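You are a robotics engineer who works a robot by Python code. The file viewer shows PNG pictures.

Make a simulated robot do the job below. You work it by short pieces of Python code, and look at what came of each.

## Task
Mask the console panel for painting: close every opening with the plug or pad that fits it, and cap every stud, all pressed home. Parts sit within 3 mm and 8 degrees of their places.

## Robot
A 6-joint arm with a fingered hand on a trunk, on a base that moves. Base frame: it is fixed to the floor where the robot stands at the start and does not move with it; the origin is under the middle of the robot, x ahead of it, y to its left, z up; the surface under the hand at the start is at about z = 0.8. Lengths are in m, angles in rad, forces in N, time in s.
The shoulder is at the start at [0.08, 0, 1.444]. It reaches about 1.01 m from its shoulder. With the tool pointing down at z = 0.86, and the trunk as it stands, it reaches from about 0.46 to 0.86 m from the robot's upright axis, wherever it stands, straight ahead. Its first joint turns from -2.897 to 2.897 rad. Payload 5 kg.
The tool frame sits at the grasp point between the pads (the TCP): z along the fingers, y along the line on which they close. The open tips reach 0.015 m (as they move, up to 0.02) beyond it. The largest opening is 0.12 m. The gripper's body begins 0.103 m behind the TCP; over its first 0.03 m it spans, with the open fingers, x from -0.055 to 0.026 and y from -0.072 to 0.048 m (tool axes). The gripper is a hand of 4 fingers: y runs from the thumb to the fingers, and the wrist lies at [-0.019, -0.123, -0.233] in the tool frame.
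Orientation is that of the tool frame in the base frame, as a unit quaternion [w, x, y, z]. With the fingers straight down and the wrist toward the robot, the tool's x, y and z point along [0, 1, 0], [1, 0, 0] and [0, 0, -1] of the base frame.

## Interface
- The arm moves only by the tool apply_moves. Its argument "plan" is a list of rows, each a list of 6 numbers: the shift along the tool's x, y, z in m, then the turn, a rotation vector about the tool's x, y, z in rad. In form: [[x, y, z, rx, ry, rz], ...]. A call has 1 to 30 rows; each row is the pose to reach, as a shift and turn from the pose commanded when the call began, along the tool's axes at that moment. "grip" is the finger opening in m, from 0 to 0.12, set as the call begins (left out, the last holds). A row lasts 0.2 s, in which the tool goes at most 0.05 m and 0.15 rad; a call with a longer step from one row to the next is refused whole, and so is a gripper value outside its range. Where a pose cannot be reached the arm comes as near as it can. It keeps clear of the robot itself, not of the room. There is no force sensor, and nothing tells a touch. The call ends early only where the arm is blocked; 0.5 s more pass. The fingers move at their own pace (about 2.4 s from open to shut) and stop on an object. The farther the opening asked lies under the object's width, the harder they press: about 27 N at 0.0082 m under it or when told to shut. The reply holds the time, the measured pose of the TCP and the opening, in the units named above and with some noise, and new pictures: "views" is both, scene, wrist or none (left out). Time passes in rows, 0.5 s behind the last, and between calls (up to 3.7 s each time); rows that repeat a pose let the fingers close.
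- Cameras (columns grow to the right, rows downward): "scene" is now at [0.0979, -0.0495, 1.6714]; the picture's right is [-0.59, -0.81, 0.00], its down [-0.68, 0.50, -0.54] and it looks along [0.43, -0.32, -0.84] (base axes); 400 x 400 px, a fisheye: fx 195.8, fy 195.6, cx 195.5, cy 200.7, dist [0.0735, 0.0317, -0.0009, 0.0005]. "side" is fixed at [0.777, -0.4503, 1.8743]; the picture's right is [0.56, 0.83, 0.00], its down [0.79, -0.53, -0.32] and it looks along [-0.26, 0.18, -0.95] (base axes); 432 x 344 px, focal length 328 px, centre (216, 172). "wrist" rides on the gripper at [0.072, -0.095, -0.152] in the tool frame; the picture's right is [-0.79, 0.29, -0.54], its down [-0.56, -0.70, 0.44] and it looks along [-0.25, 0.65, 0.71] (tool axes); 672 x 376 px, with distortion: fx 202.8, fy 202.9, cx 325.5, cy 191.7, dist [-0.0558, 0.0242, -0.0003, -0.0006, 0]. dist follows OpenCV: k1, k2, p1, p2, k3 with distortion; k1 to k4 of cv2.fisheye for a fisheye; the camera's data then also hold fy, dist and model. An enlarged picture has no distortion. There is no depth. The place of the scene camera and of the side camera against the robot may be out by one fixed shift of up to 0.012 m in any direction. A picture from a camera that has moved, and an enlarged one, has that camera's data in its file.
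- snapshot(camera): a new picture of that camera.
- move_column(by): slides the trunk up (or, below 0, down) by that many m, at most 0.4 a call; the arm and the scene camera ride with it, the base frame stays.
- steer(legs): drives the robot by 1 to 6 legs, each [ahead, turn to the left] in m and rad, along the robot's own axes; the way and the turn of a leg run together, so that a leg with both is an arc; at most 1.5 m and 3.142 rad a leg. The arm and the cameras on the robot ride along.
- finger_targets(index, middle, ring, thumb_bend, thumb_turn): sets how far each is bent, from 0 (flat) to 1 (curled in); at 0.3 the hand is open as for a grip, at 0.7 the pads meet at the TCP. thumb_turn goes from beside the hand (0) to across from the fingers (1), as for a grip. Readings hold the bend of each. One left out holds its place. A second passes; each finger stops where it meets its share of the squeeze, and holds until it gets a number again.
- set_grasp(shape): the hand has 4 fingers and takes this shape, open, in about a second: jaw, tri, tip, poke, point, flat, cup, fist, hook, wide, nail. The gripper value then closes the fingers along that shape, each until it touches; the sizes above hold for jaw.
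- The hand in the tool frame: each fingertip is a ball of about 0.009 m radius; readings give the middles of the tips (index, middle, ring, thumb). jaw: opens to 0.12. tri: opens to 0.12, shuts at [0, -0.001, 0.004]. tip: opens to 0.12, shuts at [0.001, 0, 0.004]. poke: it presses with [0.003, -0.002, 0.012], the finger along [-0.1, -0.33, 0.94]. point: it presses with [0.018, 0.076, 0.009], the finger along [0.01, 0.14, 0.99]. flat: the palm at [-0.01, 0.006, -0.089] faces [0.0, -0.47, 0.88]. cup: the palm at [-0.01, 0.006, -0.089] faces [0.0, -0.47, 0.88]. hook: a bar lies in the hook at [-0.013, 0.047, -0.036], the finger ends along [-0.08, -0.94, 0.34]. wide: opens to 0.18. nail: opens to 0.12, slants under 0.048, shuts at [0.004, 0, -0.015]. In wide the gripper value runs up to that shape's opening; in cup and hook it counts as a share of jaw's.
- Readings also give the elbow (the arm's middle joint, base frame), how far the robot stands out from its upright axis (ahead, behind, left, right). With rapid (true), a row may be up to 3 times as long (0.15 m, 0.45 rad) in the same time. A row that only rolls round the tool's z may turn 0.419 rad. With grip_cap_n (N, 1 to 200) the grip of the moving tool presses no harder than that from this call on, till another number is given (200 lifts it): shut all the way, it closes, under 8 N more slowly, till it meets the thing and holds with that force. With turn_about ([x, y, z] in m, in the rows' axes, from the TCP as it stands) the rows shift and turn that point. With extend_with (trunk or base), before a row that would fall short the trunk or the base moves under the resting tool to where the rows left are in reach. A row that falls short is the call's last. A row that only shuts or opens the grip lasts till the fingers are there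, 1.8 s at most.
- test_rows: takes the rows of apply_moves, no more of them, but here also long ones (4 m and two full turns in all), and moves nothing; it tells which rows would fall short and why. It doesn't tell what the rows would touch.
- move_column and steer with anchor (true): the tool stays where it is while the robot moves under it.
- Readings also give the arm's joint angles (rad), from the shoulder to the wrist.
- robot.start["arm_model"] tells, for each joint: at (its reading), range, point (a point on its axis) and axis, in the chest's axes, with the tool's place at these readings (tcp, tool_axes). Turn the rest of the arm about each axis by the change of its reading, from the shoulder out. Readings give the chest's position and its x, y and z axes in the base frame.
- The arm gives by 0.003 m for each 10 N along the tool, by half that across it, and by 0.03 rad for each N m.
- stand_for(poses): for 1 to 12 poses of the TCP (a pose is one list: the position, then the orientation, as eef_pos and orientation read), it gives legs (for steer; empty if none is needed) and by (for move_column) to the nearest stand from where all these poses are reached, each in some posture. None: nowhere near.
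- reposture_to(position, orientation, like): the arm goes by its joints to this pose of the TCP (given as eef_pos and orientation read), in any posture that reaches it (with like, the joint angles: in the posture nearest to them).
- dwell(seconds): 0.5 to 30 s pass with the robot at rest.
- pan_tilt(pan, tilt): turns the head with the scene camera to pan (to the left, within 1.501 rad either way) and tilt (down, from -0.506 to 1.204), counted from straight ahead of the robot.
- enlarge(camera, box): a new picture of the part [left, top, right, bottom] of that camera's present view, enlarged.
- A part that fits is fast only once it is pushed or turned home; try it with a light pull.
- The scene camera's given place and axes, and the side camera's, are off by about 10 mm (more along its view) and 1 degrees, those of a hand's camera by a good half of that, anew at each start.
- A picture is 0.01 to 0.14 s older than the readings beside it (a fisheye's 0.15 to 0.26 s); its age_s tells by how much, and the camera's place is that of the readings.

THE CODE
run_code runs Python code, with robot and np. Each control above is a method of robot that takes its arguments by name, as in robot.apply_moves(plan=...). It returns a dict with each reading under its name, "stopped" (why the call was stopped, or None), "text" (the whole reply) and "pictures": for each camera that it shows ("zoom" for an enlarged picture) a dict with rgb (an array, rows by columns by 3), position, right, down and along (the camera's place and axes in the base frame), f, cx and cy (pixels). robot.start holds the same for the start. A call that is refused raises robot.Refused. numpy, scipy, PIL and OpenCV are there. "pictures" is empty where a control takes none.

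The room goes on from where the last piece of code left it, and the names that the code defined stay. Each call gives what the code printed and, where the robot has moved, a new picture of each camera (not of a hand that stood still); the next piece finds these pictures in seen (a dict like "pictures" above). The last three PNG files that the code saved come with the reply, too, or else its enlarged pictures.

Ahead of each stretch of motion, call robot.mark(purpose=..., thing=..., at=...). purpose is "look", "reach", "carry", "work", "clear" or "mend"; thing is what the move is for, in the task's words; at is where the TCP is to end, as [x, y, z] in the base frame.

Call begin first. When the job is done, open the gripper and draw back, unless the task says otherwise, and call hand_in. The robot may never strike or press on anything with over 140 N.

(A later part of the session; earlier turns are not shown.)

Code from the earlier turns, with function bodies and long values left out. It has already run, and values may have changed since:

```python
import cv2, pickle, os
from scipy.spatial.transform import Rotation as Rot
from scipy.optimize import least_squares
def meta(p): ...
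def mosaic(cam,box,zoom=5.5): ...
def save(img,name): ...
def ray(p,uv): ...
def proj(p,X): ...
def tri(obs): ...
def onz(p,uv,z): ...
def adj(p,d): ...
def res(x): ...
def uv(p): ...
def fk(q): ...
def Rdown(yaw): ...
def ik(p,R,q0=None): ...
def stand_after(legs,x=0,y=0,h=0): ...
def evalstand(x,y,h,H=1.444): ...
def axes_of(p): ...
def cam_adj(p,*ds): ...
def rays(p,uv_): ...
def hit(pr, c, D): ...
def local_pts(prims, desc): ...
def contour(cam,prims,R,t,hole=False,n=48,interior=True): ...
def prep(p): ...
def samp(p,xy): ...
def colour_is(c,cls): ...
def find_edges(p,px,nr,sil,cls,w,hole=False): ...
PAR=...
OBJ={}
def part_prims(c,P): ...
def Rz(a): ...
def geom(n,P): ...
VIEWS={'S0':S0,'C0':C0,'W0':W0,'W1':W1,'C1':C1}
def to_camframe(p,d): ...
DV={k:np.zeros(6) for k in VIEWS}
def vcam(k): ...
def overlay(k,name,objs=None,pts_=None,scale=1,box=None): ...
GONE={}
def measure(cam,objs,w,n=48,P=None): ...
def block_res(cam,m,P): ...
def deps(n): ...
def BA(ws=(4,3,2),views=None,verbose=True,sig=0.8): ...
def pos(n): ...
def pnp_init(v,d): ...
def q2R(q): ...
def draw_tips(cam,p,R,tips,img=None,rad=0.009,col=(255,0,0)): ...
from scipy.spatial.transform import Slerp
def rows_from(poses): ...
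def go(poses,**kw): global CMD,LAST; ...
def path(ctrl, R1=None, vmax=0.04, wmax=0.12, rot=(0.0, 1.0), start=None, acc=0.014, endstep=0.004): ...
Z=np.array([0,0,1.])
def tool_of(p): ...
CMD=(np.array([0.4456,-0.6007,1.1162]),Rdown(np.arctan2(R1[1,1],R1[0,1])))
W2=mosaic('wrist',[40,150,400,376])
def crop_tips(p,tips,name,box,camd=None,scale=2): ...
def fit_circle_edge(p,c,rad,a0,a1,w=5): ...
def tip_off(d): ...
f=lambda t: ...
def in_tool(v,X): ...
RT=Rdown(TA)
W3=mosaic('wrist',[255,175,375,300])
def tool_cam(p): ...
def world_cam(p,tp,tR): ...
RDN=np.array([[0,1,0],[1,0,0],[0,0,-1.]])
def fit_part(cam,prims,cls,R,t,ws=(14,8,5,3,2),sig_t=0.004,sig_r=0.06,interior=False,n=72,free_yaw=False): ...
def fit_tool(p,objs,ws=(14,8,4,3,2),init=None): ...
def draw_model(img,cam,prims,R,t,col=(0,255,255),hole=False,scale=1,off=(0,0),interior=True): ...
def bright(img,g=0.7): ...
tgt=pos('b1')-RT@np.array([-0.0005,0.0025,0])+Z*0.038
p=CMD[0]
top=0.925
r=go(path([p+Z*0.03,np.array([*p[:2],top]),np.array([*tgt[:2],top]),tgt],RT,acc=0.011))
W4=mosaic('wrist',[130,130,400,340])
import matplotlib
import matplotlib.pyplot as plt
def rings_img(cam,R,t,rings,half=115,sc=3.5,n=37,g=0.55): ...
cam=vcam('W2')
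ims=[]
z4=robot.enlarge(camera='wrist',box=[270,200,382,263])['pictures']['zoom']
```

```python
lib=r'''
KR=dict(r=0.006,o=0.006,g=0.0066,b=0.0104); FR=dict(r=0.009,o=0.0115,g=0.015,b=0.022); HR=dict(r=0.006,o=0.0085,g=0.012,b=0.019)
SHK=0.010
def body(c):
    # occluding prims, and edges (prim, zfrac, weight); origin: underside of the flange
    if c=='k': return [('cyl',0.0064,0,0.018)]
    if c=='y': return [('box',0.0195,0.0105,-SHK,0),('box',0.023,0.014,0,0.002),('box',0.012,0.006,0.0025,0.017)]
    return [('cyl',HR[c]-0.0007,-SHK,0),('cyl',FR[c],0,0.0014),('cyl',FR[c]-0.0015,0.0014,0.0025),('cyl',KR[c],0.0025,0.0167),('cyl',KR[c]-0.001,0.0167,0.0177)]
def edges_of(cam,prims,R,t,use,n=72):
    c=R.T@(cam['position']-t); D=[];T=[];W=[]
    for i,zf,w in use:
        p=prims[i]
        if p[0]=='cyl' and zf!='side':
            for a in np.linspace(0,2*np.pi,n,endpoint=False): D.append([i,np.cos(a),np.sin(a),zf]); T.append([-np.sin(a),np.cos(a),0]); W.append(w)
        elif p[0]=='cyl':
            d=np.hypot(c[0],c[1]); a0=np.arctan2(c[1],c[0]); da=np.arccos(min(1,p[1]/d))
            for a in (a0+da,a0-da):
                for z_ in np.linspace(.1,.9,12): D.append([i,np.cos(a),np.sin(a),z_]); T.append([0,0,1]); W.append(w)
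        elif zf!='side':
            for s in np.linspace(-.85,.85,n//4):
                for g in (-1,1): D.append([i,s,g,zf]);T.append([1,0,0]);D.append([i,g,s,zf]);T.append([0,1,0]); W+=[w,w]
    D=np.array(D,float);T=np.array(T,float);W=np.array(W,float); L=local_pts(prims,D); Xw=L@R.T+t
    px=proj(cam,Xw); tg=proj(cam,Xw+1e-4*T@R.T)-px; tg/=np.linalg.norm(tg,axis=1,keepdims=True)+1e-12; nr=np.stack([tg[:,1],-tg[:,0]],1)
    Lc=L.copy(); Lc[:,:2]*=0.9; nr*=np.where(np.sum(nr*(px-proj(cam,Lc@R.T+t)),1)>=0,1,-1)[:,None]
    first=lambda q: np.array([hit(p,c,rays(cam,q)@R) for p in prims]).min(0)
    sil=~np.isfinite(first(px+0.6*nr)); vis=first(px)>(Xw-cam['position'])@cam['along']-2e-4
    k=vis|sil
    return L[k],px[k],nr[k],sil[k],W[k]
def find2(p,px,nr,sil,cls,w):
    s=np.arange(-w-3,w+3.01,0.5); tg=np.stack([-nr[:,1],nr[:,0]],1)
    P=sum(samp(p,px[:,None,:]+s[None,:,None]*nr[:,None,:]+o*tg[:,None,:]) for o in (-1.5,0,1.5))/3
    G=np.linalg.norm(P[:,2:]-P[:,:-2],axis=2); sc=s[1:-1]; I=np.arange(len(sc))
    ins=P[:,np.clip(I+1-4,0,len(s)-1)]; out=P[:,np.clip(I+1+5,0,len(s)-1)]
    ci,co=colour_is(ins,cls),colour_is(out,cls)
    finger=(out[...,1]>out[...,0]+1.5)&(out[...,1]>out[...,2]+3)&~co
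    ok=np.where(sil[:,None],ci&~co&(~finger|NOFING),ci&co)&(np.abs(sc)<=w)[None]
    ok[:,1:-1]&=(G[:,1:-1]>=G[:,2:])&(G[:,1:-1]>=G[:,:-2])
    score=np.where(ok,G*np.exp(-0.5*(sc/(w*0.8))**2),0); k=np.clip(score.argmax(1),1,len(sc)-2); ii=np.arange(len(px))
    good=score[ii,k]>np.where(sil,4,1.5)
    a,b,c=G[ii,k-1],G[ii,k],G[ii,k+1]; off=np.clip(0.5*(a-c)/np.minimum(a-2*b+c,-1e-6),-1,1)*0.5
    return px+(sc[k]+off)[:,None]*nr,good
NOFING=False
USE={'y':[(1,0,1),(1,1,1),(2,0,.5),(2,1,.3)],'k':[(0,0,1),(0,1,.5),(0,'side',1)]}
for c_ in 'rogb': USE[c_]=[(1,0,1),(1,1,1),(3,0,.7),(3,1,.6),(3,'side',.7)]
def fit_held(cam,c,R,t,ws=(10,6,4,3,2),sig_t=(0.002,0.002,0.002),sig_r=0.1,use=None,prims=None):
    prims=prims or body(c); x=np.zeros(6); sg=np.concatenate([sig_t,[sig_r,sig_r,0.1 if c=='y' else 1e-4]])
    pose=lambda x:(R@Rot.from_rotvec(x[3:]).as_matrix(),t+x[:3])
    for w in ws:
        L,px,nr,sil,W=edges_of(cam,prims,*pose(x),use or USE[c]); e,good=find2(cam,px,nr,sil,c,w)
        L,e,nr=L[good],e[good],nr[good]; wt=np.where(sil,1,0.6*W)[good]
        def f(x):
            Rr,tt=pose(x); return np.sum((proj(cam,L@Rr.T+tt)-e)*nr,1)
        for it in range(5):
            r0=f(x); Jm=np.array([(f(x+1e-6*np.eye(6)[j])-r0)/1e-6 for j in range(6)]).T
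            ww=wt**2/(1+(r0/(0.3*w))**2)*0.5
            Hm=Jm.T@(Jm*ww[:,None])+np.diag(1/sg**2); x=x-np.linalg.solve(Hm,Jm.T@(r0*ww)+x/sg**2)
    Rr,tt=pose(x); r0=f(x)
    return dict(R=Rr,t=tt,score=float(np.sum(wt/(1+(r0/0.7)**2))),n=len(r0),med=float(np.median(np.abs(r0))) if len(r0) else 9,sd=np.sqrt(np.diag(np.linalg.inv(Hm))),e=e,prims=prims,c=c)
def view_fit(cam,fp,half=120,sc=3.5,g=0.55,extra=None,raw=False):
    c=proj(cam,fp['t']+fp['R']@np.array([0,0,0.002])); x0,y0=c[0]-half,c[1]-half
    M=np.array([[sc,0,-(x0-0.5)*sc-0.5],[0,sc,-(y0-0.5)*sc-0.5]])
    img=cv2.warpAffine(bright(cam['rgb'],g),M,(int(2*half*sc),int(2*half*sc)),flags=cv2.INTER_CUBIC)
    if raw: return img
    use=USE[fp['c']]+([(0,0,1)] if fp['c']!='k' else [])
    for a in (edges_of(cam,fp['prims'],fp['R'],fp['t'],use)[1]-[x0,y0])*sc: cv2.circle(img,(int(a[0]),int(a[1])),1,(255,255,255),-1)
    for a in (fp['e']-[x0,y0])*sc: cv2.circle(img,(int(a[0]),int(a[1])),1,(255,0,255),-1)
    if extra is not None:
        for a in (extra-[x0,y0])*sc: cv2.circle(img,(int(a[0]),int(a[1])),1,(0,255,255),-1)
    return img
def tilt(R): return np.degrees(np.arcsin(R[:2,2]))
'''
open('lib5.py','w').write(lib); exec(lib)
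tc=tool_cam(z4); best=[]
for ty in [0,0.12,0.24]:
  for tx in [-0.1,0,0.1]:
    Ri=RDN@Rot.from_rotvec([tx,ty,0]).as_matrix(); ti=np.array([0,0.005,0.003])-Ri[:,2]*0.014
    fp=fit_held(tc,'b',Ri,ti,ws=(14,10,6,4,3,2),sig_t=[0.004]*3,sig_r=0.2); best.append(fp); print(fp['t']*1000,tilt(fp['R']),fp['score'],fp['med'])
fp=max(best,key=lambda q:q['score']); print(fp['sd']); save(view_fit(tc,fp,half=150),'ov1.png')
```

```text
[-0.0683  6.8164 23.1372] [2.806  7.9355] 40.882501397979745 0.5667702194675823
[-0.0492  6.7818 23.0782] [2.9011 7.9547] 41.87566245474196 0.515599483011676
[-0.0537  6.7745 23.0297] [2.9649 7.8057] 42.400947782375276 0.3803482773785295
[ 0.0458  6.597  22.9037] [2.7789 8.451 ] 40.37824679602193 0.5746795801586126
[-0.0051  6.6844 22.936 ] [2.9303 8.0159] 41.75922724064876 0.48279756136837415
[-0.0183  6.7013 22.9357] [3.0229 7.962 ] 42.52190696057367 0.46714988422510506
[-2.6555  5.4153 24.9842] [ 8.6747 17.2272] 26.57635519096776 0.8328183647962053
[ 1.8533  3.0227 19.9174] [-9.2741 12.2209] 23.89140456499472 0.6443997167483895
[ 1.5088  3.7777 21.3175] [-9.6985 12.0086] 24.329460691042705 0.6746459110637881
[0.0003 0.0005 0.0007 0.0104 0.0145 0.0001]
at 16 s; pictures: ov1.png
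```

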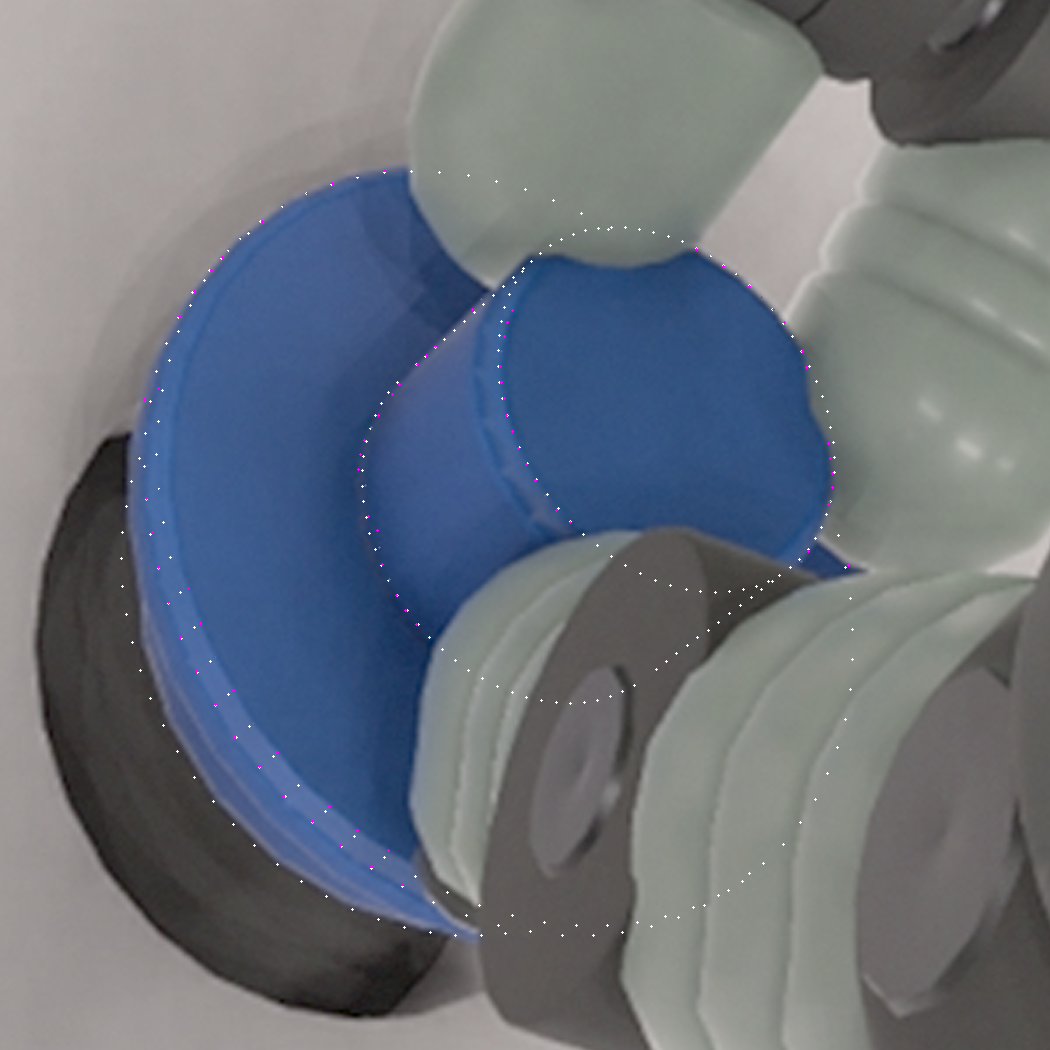

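```python
for c_ in 'rogb': USE[c_]=[(1,0,1),(1,1,1),(2,1,.7),(3,0,1),(3,1,.8),(4,1,.8),(3,'side',.7)]
c0=proj(tc,fp['t']+fp['R']@np.array([0,0,0.002]))-150
H_={(0.0205,0.0025):[(175,470),(200,345),(290,230),(190,580),(235,690),(300,770),(400,845)],(0.022,0.0014):[(145,470),(170,610),(215,705),(290,795),(400,870),(400,167),(300,195)],
(0.0104,0.0025):[(363,470),(375,550),(425,630)],(0.0104,0.0167):[(475,380),(485,450),(535,530),(750,285),(833,480),(820,530)],(0.0094,0.0177):[(505,370),(520,450),(565,515)]}
def ring_res(x,cam,H_):
    R=RDN@Rot.from_rotvec([x[3],x[4],0]).as_matrix(); out=[]
    for (rr_,zz),q in H_.items():
        d=rays(cam,np.array(q)/3.5+c0)@R; c=R.T@(cam['position']-x[:3]); P=c+d*((zz-c[2])/d[:,2])[:,None]
        out.append((np.hypot(P[:,0],P[:,1])-rr_)*1000)
    return np.concatenate(out)
s_=least_squares(ring_res,[0,0.005,0.02,0,0.14],args=(tc,H_),x_scale=[.001]*3+[.01]*2); print(s_.x,s_.fun)
fp2=fit_held(tc,'b',RDN@Rot.from_rotvec([*s_.x[3:],0]).as_matrix(),s_.x[:3],ws=(2,2,2),sig_t=[0.004]*3,sig_r=0.2)
print(fp2['t']*1000,tilt(fp2['R']),fp2['score'],fp2['med'],fp2['sd']); save(view_fit(tc,fp2,half=150),'ov1.png')
print('tips in part frame',(np.array(r['fingertips'])[[0,1,3]]-fp2['t'])@fp2['R']*1000)
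z=robot.enlarge(camera='side',box=[160,205,232,262])['pictures']['zoom']; save(cv2.resize(bright(z['rgb']),None,fx=2,fy=2,interpolation=cv2.INTER_CUBIC),'ov2.png')
z=robot.enlarge(camera='side',box=[95,245,167,302])['pictures']['zoom']; save(cv2.resize(bright(z['rgb']),None,fx=2,fy=2,interpolation=cv2.INTER_CUBIC),'ov3.png')
```

```text
[ 0.0004  0.0059  0.0206 -0.1303  0.0558] [ 0.3116  0.1986  0.0385  0.3864  0.5723  0.401   0.1915  0.0364 -0.1032 -0.1508 -0.3591 -0.7089 -0.247   0.0506 -0.1032 -0.2758 -0.4345 -0.1282  0.1584
  0.1813 -0.2463  0.0292  0.1637 -0.338  -0.0893 -0.0263]
[ 0.5175  5.5299 20.6341] [6.5818 4.0733] 54.627671564342926 0.3196715056239803 [0.0003 0.0005 0.0008 0.008  0.0109 0.0001]
tips in part frame [[ 12.1552  10.0628  17.9135]
 [  8.3696 -15.3395  18.0321]
 [-18.4342  -3.657   17.5686]]
at 16 s; pictures: ov1.png, ov2.png, ov3.png
```

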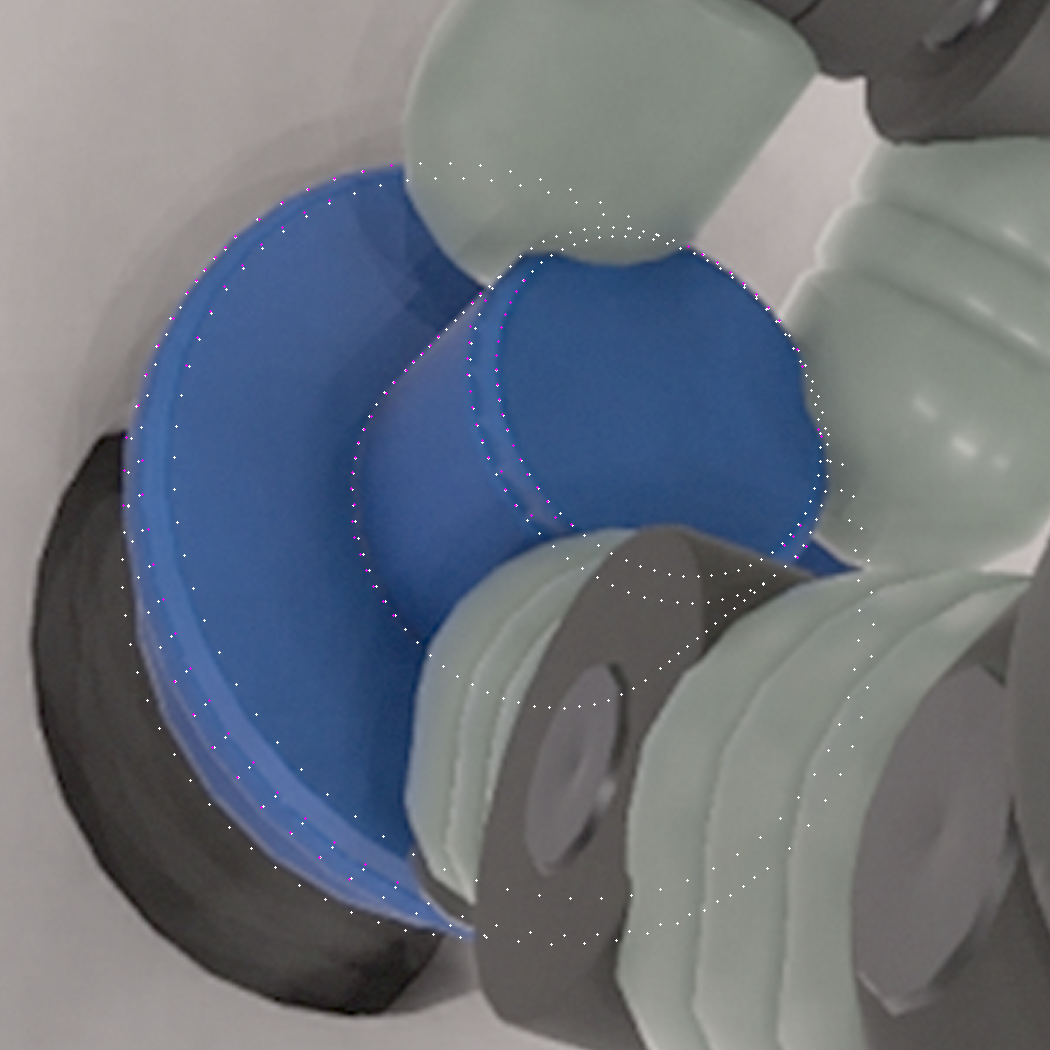

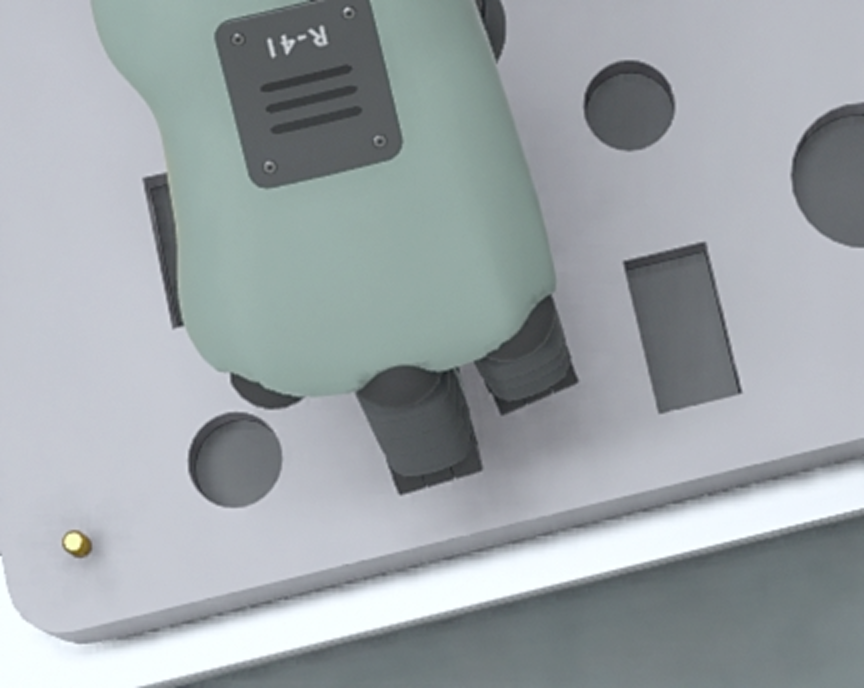

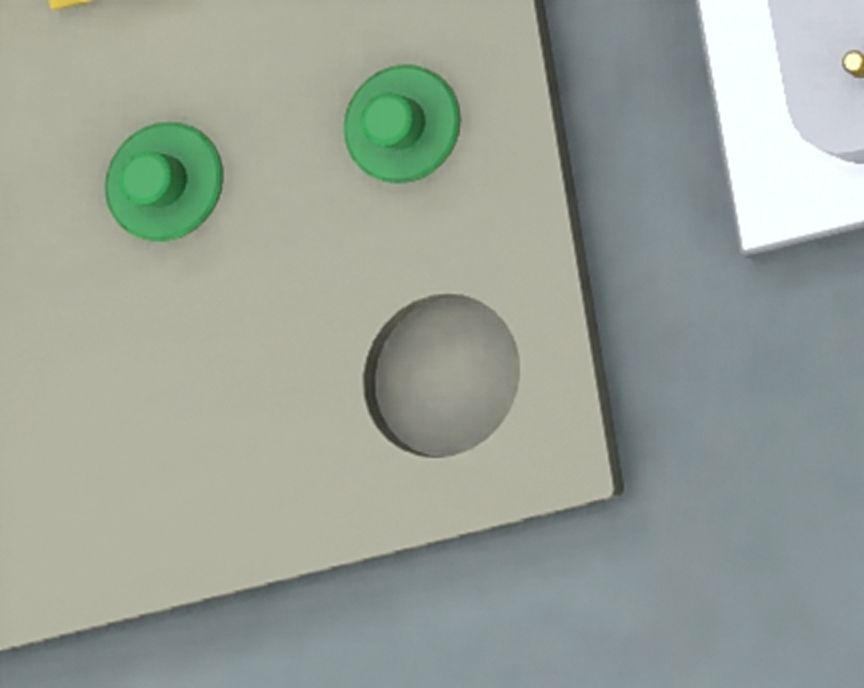

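```python
tips3=np.array([[0.0119,0.0212,0.0053],[-0.0127,0.0178,0.0021],[-0.0014,-0.0157,0.002]])
tc3=tool_cam(W3)
for zi in [0.015,0.017,0.019,0.021]:
    ti=np.array([-0.0011,0.0025,0.0157]); d=ti-tc3['position']; ti=ti+d*(zi-ti[2])/d[2]
    f3=fit_held(tc3,'b',RDN,ti,ws=(4,3,2,2),sig_t=[0.004]*3,sig_r=0.05)
    print(f3['t']*1000,tilt(f3['R']),f3['score'],f3['med'],f3['sd'][:3]*1000); q=(tips3-f3['t'])@f3['R']*1000; print(np.hypot(q[:,0],q[:,1]),q[:,2])
save(view_fit(tc3,f3,half=150),'ov1.png')
tp,tR=fit_tool(W4,[n for n in OBJ if OBJ[n][0] in('hole','stud') and n!='b1']); print(RT.T@(tp-CMD[0])*1000, Rot.from_matrix(RT.T@tR).as_rotvec()*1000)
print('hole in tool',tR.T@(pos('b1')-tp)*1000)
z5=robot.enlarge(camera='wrist',box=[270,200,382,263])['pictures']['zoom']; print(np.abs(z5['rgb'].astype(int)-z4['rgb']).mean())
```

```text
[-1.6414  3.8246 17.1716] [0.5605 1.8015] 61.95183512146696 0.5333993580192341 [0.2674 0.476  0.6534]
[21.6532 17.5432 19.9921] [12.5439 15.3946 14.552 ]
[-1.6936  3.9138 17.2633] [0.7212 1.8029] 64.2172361837581 0.471480559117594 [0.2615 0.4648 0.639 ]
[21.5907 17.4671 20.0846] [12.6714 15.4529 14.6412]
[-1.7504  4.0162 17.3927] [0.758  1.7649] 65.23829254143557 0.4549781507910464 [0.2616 0.4644 0.6372]
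[21.5434 17.3644 20.1816] [12.7957 15.5637 14.7814]
[-1.9053  4.3241 17.8478] [0.3787 1.522 ] 64.13023548045098 0.49673390949555885 [0.28   0.496  0.6736]
[21.4866 17.006  20.442 ] [13.0826 16.0285 15.3134]
  tool fit: objs ['o1', 'r2', 'o2', 'o3', 'o4', 'g2', 'b2', 'r4', 'p1', 'p2', 'p3'] med 0.13 shift [ 1.  -0.5  0.4 -1.5 -1.  -0.6] sd [0.06 0.06 0.1 ]
[-0.915  -0.5482  0.692 ] [ 1.1879 -1.9865 -2.1205]
hole in tool [ 0.5453  2.4988 37.3117]
3.433027840765936
at 16 s; pictures: ov1.png
```

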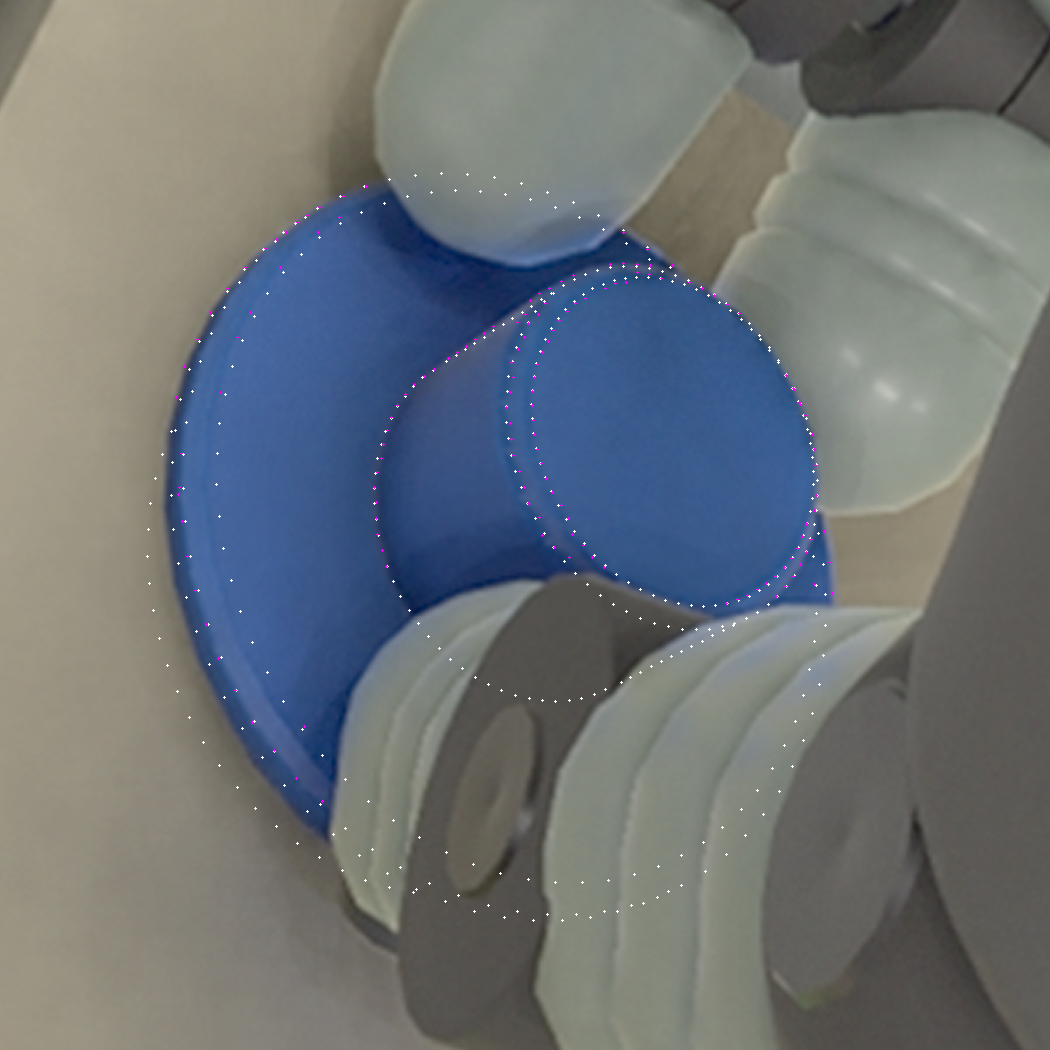

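```python
def min_rot(a,b):
    v=np.cross(a,b); s=np.linalg.norm(v)
    return Rot.from_rotvec(v/max(s,1e-12)*np.arctan2(s,a@b)).as_matrix()
def aim(tp,tR,fp,X,frac=1.0):
    # commanded pose that puts the held part's origin at X, upright
    D=Rot.from_rotvec(Rot.from_matrix(min_rot(tR@fp['R'][:,2],Z)).as_rotvec()*frac).as_matrix()
    Rn=D@tR; pn=X-Rn@fp['t']
    return CMD[0]+(pn-tp), D@CMD[1]
P0,Ra=aim(tp,tR,fp2,pos('b1'))
print(P0,Ra)
Rm=Slerp([0,1],Rot.from_matrix([CMD[1],Ra]))(0.55).as_matrix()
ps=[((CMD[0]+P0+Z*0.016)/2,Rm),(P0+Z*0.015,Ra),(P0+Z*0.012,Ra),(P0+Z*0.008,Ra),(P0+Z*0.004,Ra)]
robot.mark(purpose='carry',thing='blue plug',at=list(map(float,ps[-1][0])))
r=go(ps); print(r['fingertips'])
HOLES=[n for n in OBJ if OBJ[n][0] in('hole','stud')]
def look(box=[150,130,385,330]):
    W=mosaic('wrist',box,zoom=6); return W
W5=look()
tp,tR=fit_tool(W5,[n for n in HOLES if n!='b1']); print(CMD[1].T@(tp-CMD[0])*1000)
tc=tool_cam(W5); f5=fit_held(tc,'b',fp2['R'],fp2['t'],ws=(5,3,2,2),sig_t=[0.002]*3,sig_r=0.05)
def report(tp,tR,f,n):
    d=tp+tR@f['t']-pos(n); Rw=RT.T@tR@f['R']
    print('  in hand',np.round(f['t']*1000,1),np.round(tilt(f['R']),1),'score %.0f med %.2f'%(f['score'],f['med']),'| to place x,y (left,ahead) %.2f %.2f height %.2f'%(*(RT.T@d*1000)[:2],d[2]*1000),'tilt',np.round(tilt(Rw),1),'sd',np.round(f['sd'][:3]*1000,2))
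report(tp,tR,f5,'b1'); save(np.concatenate([view_fit(tc,f5,half=150,sc=3,raw=True),view_fit(tc,f5,half=150,sc=3)],1),'ov1.png')
```

```text
[ 0.6108 -0.4048  0.8722] [[ 0.3502  0.9303  0.1089]
 [ 0.9294 -0.3596  0.0834]
 [ 0.1167  0.072  -0.9906]]
t 17.3 rows 5 err(tool) mm [-0.2 -0.1  1.1] mrad [-0.4 -4.3 -2.8] w 0.0161 
[[0.0125, 0.0189, 0.0049], [-0.0127, 0.0152, 0.0016], [-0.0331, -0.0045, -0.0781], [-0.001, -0.0116, 0.0015]]
  tool fit: objs ['r2', 'o2', 'o3', 'o4', 'g2', 'b2', 'r4', 'p1', 'p2', 'p3'] med 0.17 shift [-0.1 -0.1 -0.2  0.7 -1.  -0.9] sd [0.05 0.04 0.1 ]
[-0.4482  0.387   0.2254]
  in hand [ 0.3  5.8 20.9] [6.4 4.9] score 57 med 0.48 | to place x,y (left,ahead) 0.27 1.23 height 4.13 tilt [-0.   0.7] sd [0.24 0.47 0.65]
at 17 s; pictures: scene, wrist, side, ov1.png
```

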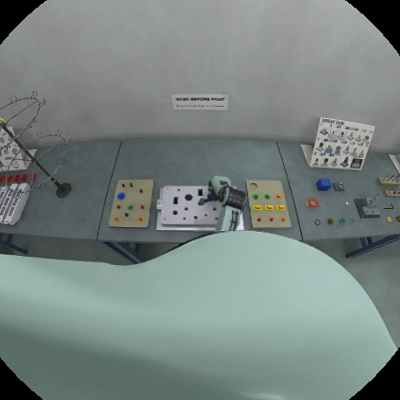

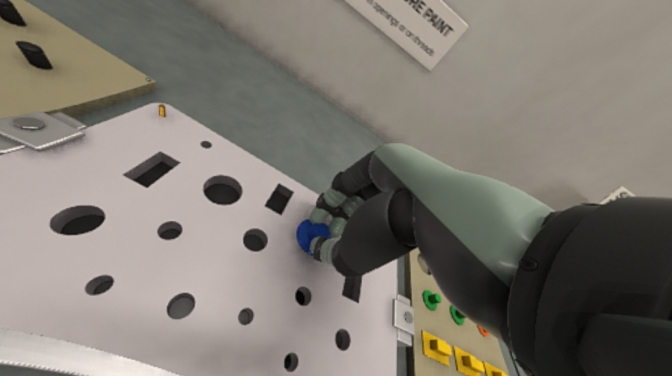

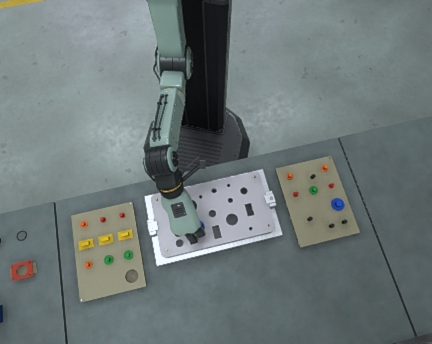

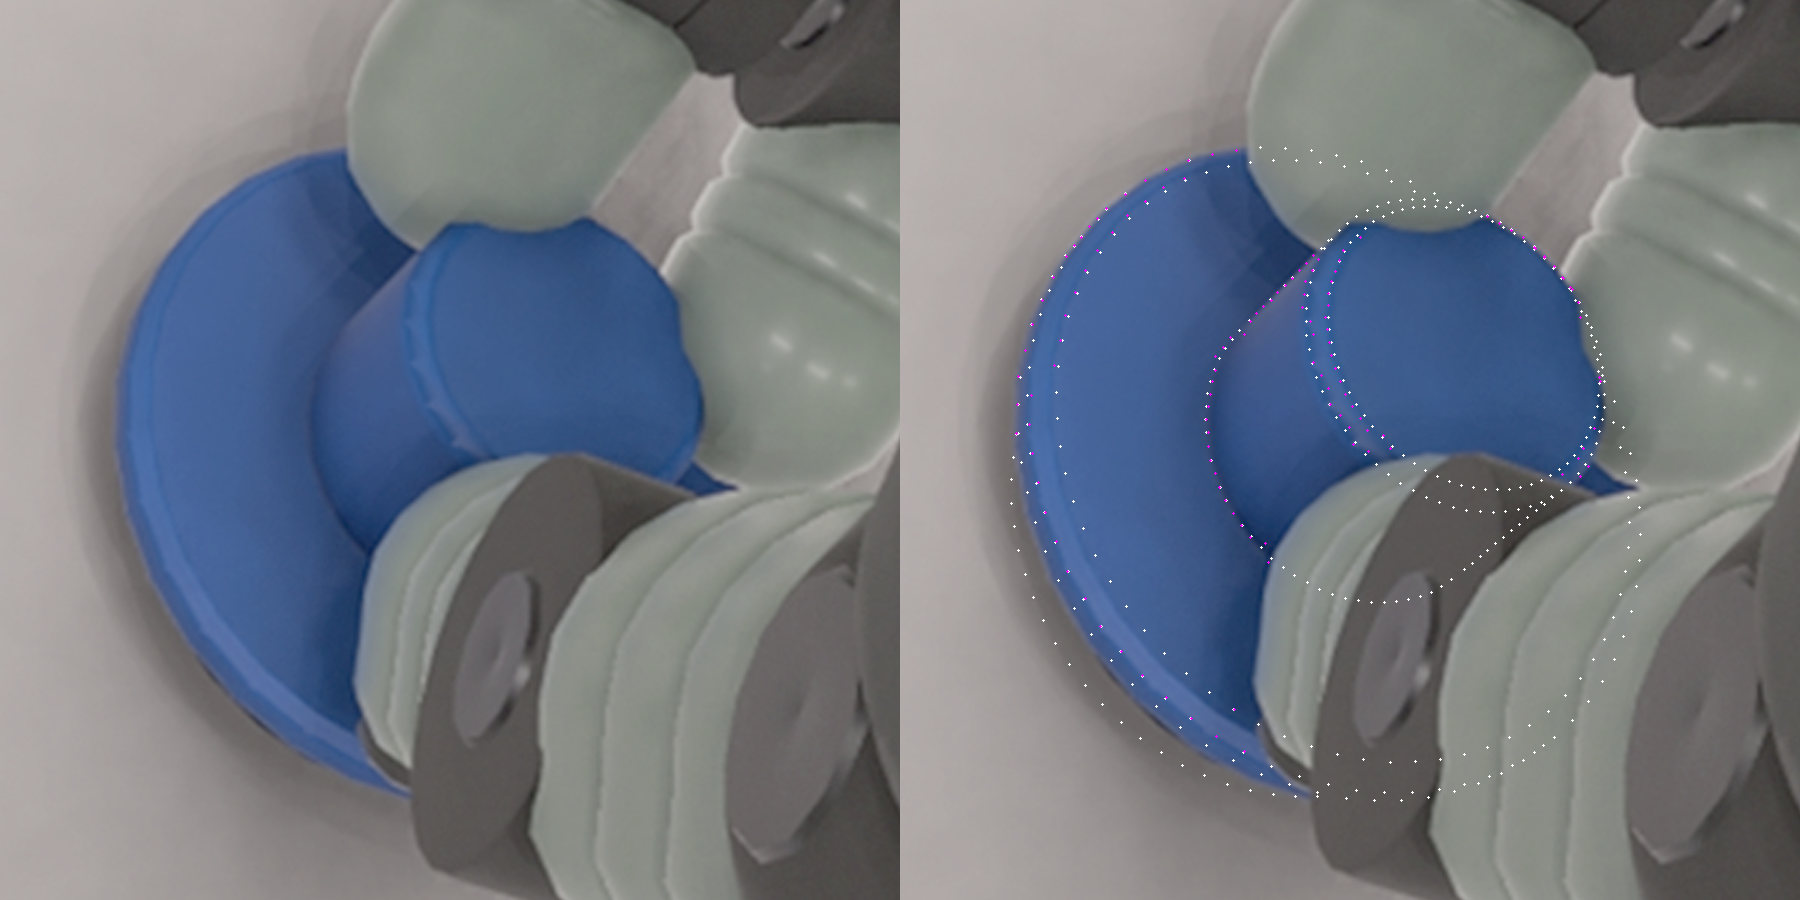

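```python
P0=P0-RT@np.array([0.0001,0.0005,0])
robot.mark(purpose='work',thing='blue plug',at=list(map(float,P0)))
r=go([(P0+Z*0.0015,Ra),(P0-Z*0.001,Ra),(P0-Z*0.003,Ra)]); print(r['fingertips'])
W6=look()
tp,tR=fit_tool(W6,[n for n in HOLES if n!='b1']); print('true-cmd',RT.T@(tp-CMD[0])*1000)
tc=tool_cam(W6); f6=fit_held(tc,'b',f5['R'],f5['t'],ws=(7,5,3,2,2),sig_t=[0.002]*3,sig_r=0.05)
def view_home(p,tp,tR,n,c,half=150,sc=3):
    cam=world_cam(p,tp,tR); R=geom(n,PAR)[1]
    f=dict(R=R,t=pos(n),c=c,prims=body(c),e=np.zeros((0,2))); return view_fit(cam,f,half=half,sc=sc)
report(tp,tR,f6,'b1'); save(np.concatenate([view_fit(tc,f6,half=150,sc=3,raw=True),view_home(W6,tp,tR,'b1','b')],1),'ov1.png')
```

```text
t 18.4 rows 3 err(tool) mm [-0.6 -0.9 -1.2] mrad [-1.5 -2.7 -2.9] w 0.0165 
[[0.0125, 0.0189, 0.0049], [-0.0108, 0.0151, 0.002], [-0.0331, -0.0045, -0.0781], [-0.0014, -0.0107, 0.0005]]
  tool fit: objs ['r2', 'o2', 'o3', 'o4', 'g2', 'b2', 'r4', 'p1', 'p2', 'p3'] med 0.18 shift [ 0.6  0.6 -0.3 -0.1 -0.9 -0.5] sd [0.04 0.04 0.1 ]
true-cmd [-0.9773  0.5828 -1.2645]
  in hand [ 0.6  5.8 20.4] [6.3 4.9] score 55 med 0.51 | to place x,y (left,ahead) -0.20 1.00 height -0.72 tilt [-0.1  0.6] sd [0.23 0.47 0.65]
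at 18 s; pictures: scene, wrist, side, ov1.png
```

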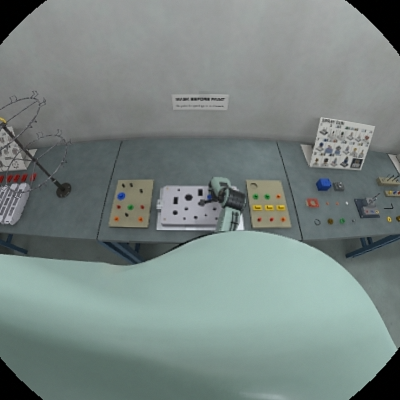

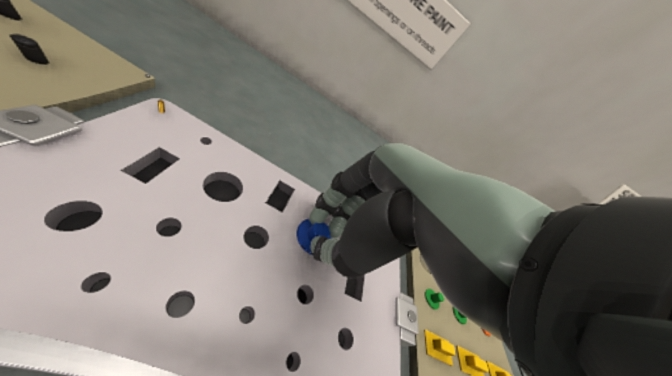

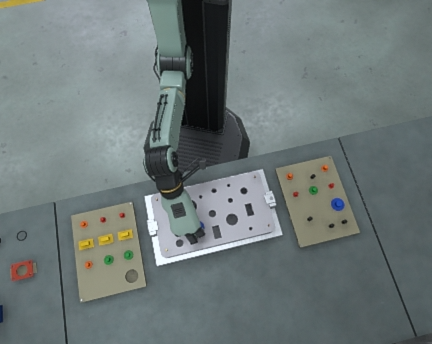

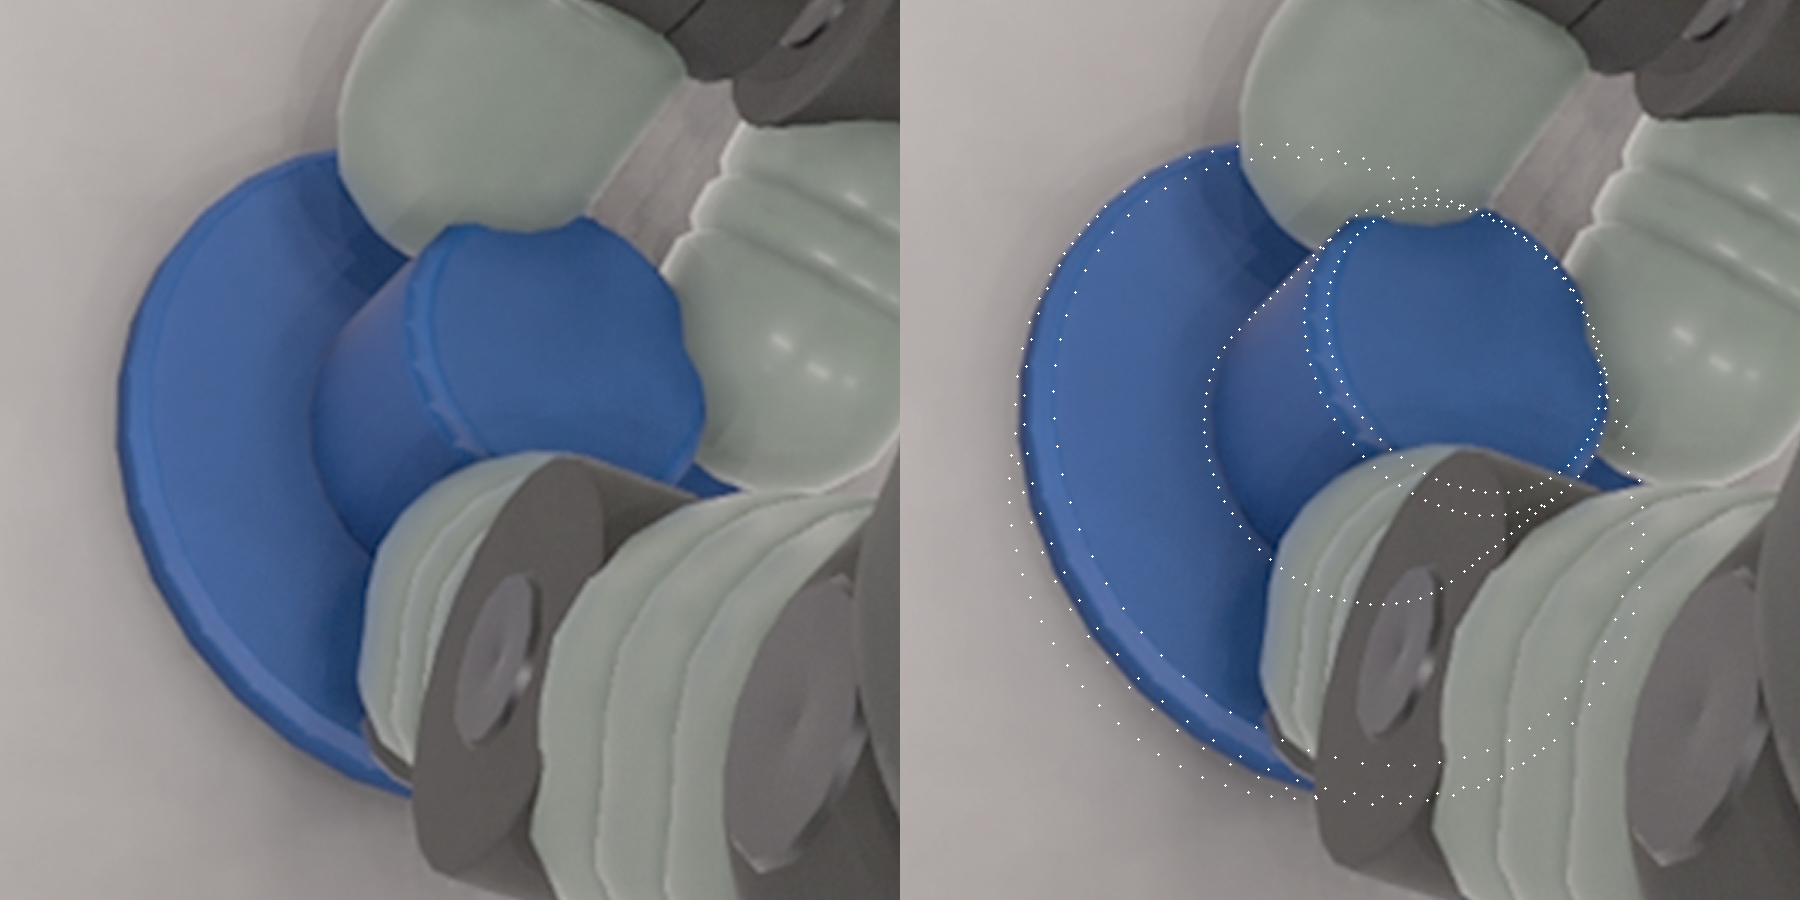

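```python
r=go([(P0-Z*0.006,Ra),(P0-Z*0.008,Ra)]); print(r['fingertips'])
W7=look()
tp,tR=fit_tool(W7,[n for n in HOLES if n!='b1']); print('true-cmd',RT.T@(tp-CMD[0])*1000, Rot.from_matrix(CMD[1].T@tR).as_rotvec()*1000)
tc=tool_cam(W7); f7=fit_held(tc,'b',tR.T@RT@RDN,tR.T@(pos('b1')-tp),ws=(5,3,2,2),sig_t=[0.002]*3,sig_r=0.05)
report(tp,tR,f7,'b1'); save(np.concatenate([view_fit(tc,f7,half=150,sc=3,raw=True),view_home(W7,tp,tR,'b1','b')],1),'ov1.png')
```

```text
t 19.1 rows 2 err(tool) mm [-0.  -0.5 -5.9] mrad [-11.6  -2.2  -1.8] w 0.016 
[[0.0125, 0.0189, 0.0049], [-0.0108, 0.0151, 0.002], [-0.0331, -0.0045, -0.0781], [-0.0015, -0.0107, 0.0018]]
  tool fit: objs ['r2', 'o2', 'o3', 'o4', 'g2', 'b2', 'r4', 'p1', 'p2', 'p3'] med 0.18 shift [ 0.8  0.6 -0.8  0.5  0.6  0.6] sd [0.04 0.04 0.1 ]
true-cmd [-0.9677  0.6195 -5.972 ] [-9.7197 -5.5948 -3.4894]
  in hand [ 0.7  5.5 19.7] [6.4 5.1] score 58 med 0.47 | to place x,y (left,ahead) -0.15 0.76 height -0.32 tilt [-0.   0.4] sd [0.23 0.46 0.64]
at 19 s; pictures: scene, wrist, side, ov1.png
```

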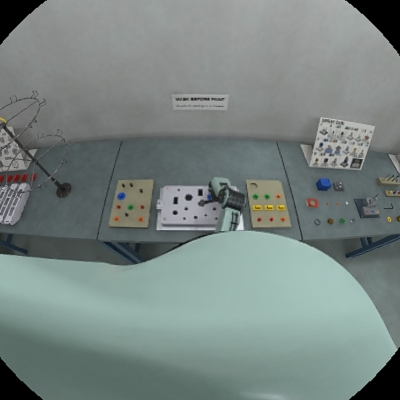

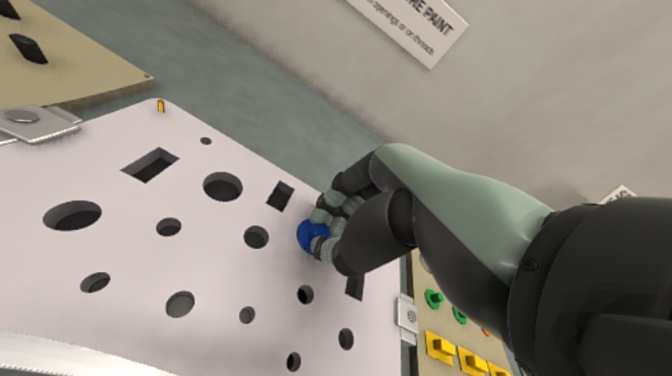

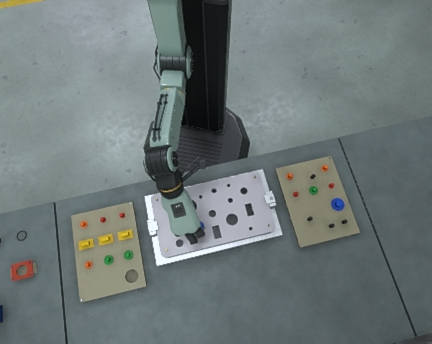

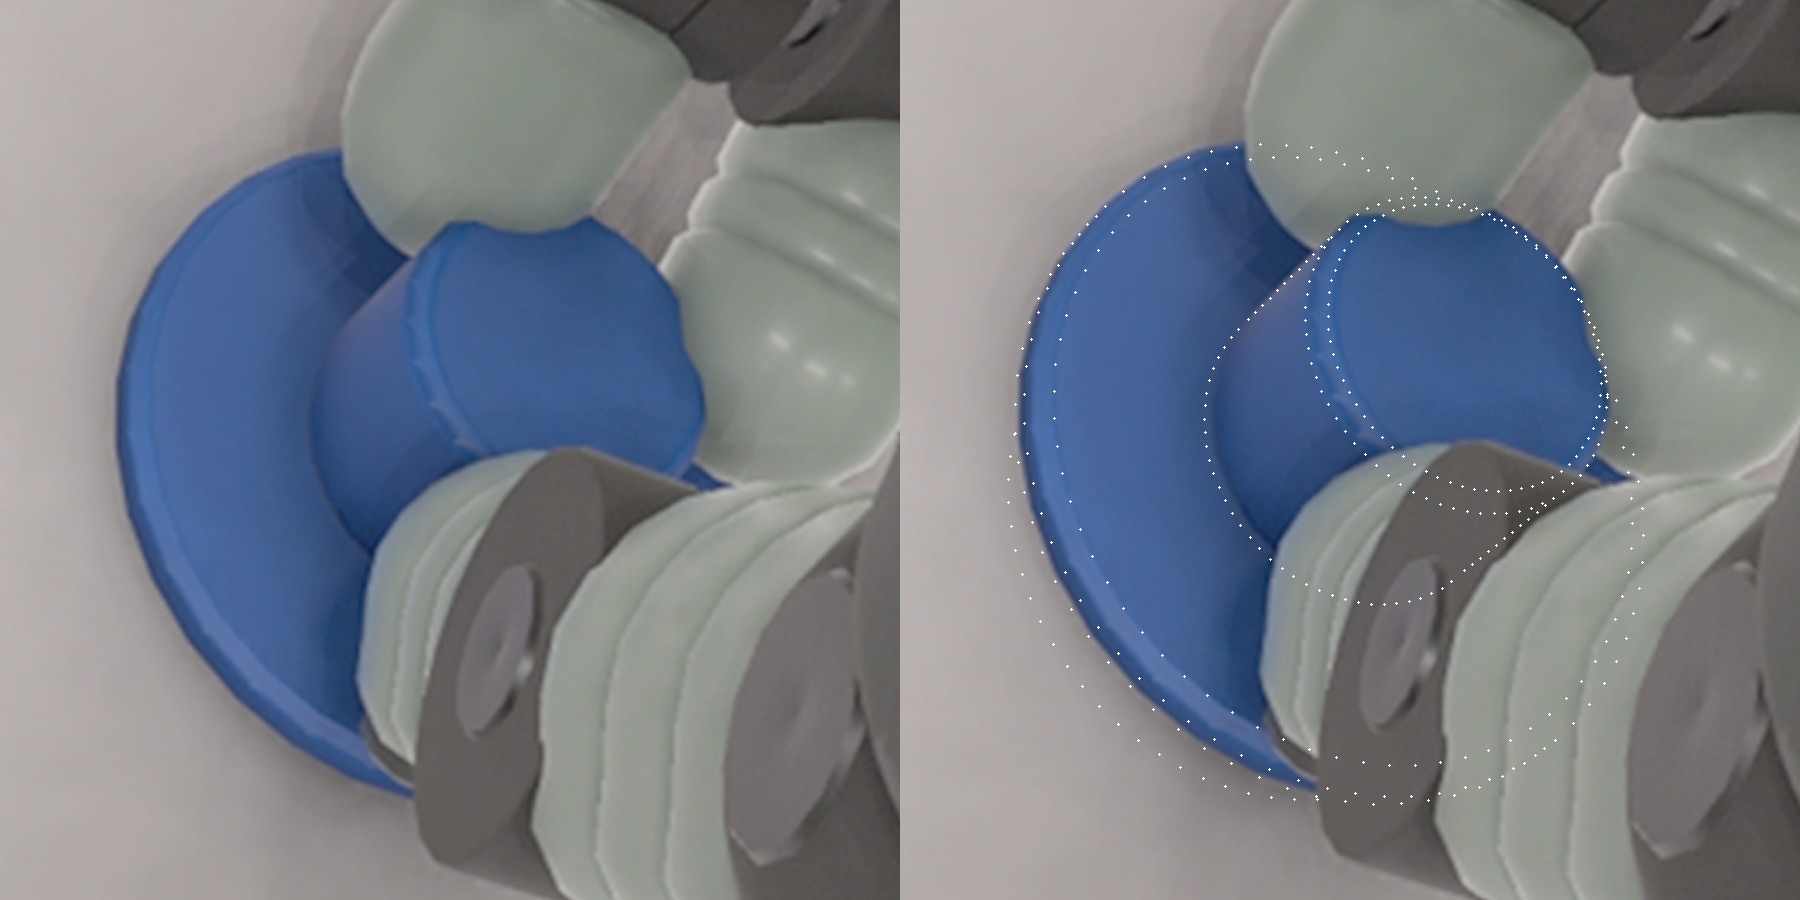

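```python
r=go([(P0-Z*0.003,Ra),(P0+Z*0.0003,Ra)]); print(r['fingertips'])
W8=look()
tp,tR=fit_tool(W8,[n for n in HOLES if n!='b1']); print('true-cmd',RT.T@(tp-CMD[0])*1000, Rot.from_matrix(CMD[1].T@tR).as_rotvec()*1000)
tc=tool_cam(W8); f8=fit_held(tc,'b',tR.T@RT@RDN,tR.T@(pos('b1')-tp),ws=(8,5,3,2,2),sig_t=[0.002]*3,sig_r=0.05)
report(tp,tR,f8,'b1'); save(np.concatenate([view_fit(tc,f8,half=150,sc=3,raw=True),view_home(W8,tp,tR,'b1','b')],1),'ov1.png')
```

```text
t 20.0 rows 2 err(tool) mm [-0.4  0.9  1. ] mrad [ 2.5 -4.8 -4.3] w 0.016 
[[0.0125, 0.0189, 0.0049], [-0.0119, 0.0144, 0.002], [-0.0331, -0.0045, -0.0781], [-0.0015, -0.0107, 0.0018]]
  tool fit: objs ['r2', 'o2', 'o3', 'o4', 'g2', 'b2', 'r4', 'p1', 'p2', 'p3'] med 0.17 shift [-0.3 -0.4  0.2 -0.1 -0.9 -1. ] sd [0.04 0.04 0.1 ]
true-cmd [-0.8449  0.6303  1.4351] [ 1.2861 -5.3934 -2.8506]
  in hand [ 0.5  5.6 20.5] [6.3 4.7] score 58 med 0.46 | to place x,y (left,ahead) -0.13 0.74 height -0.36 tilt [-0.1  0.6] sd [0.23 0.46 0.63]
at 20 s; pictures: scene, wrist, side, ov1.png
```

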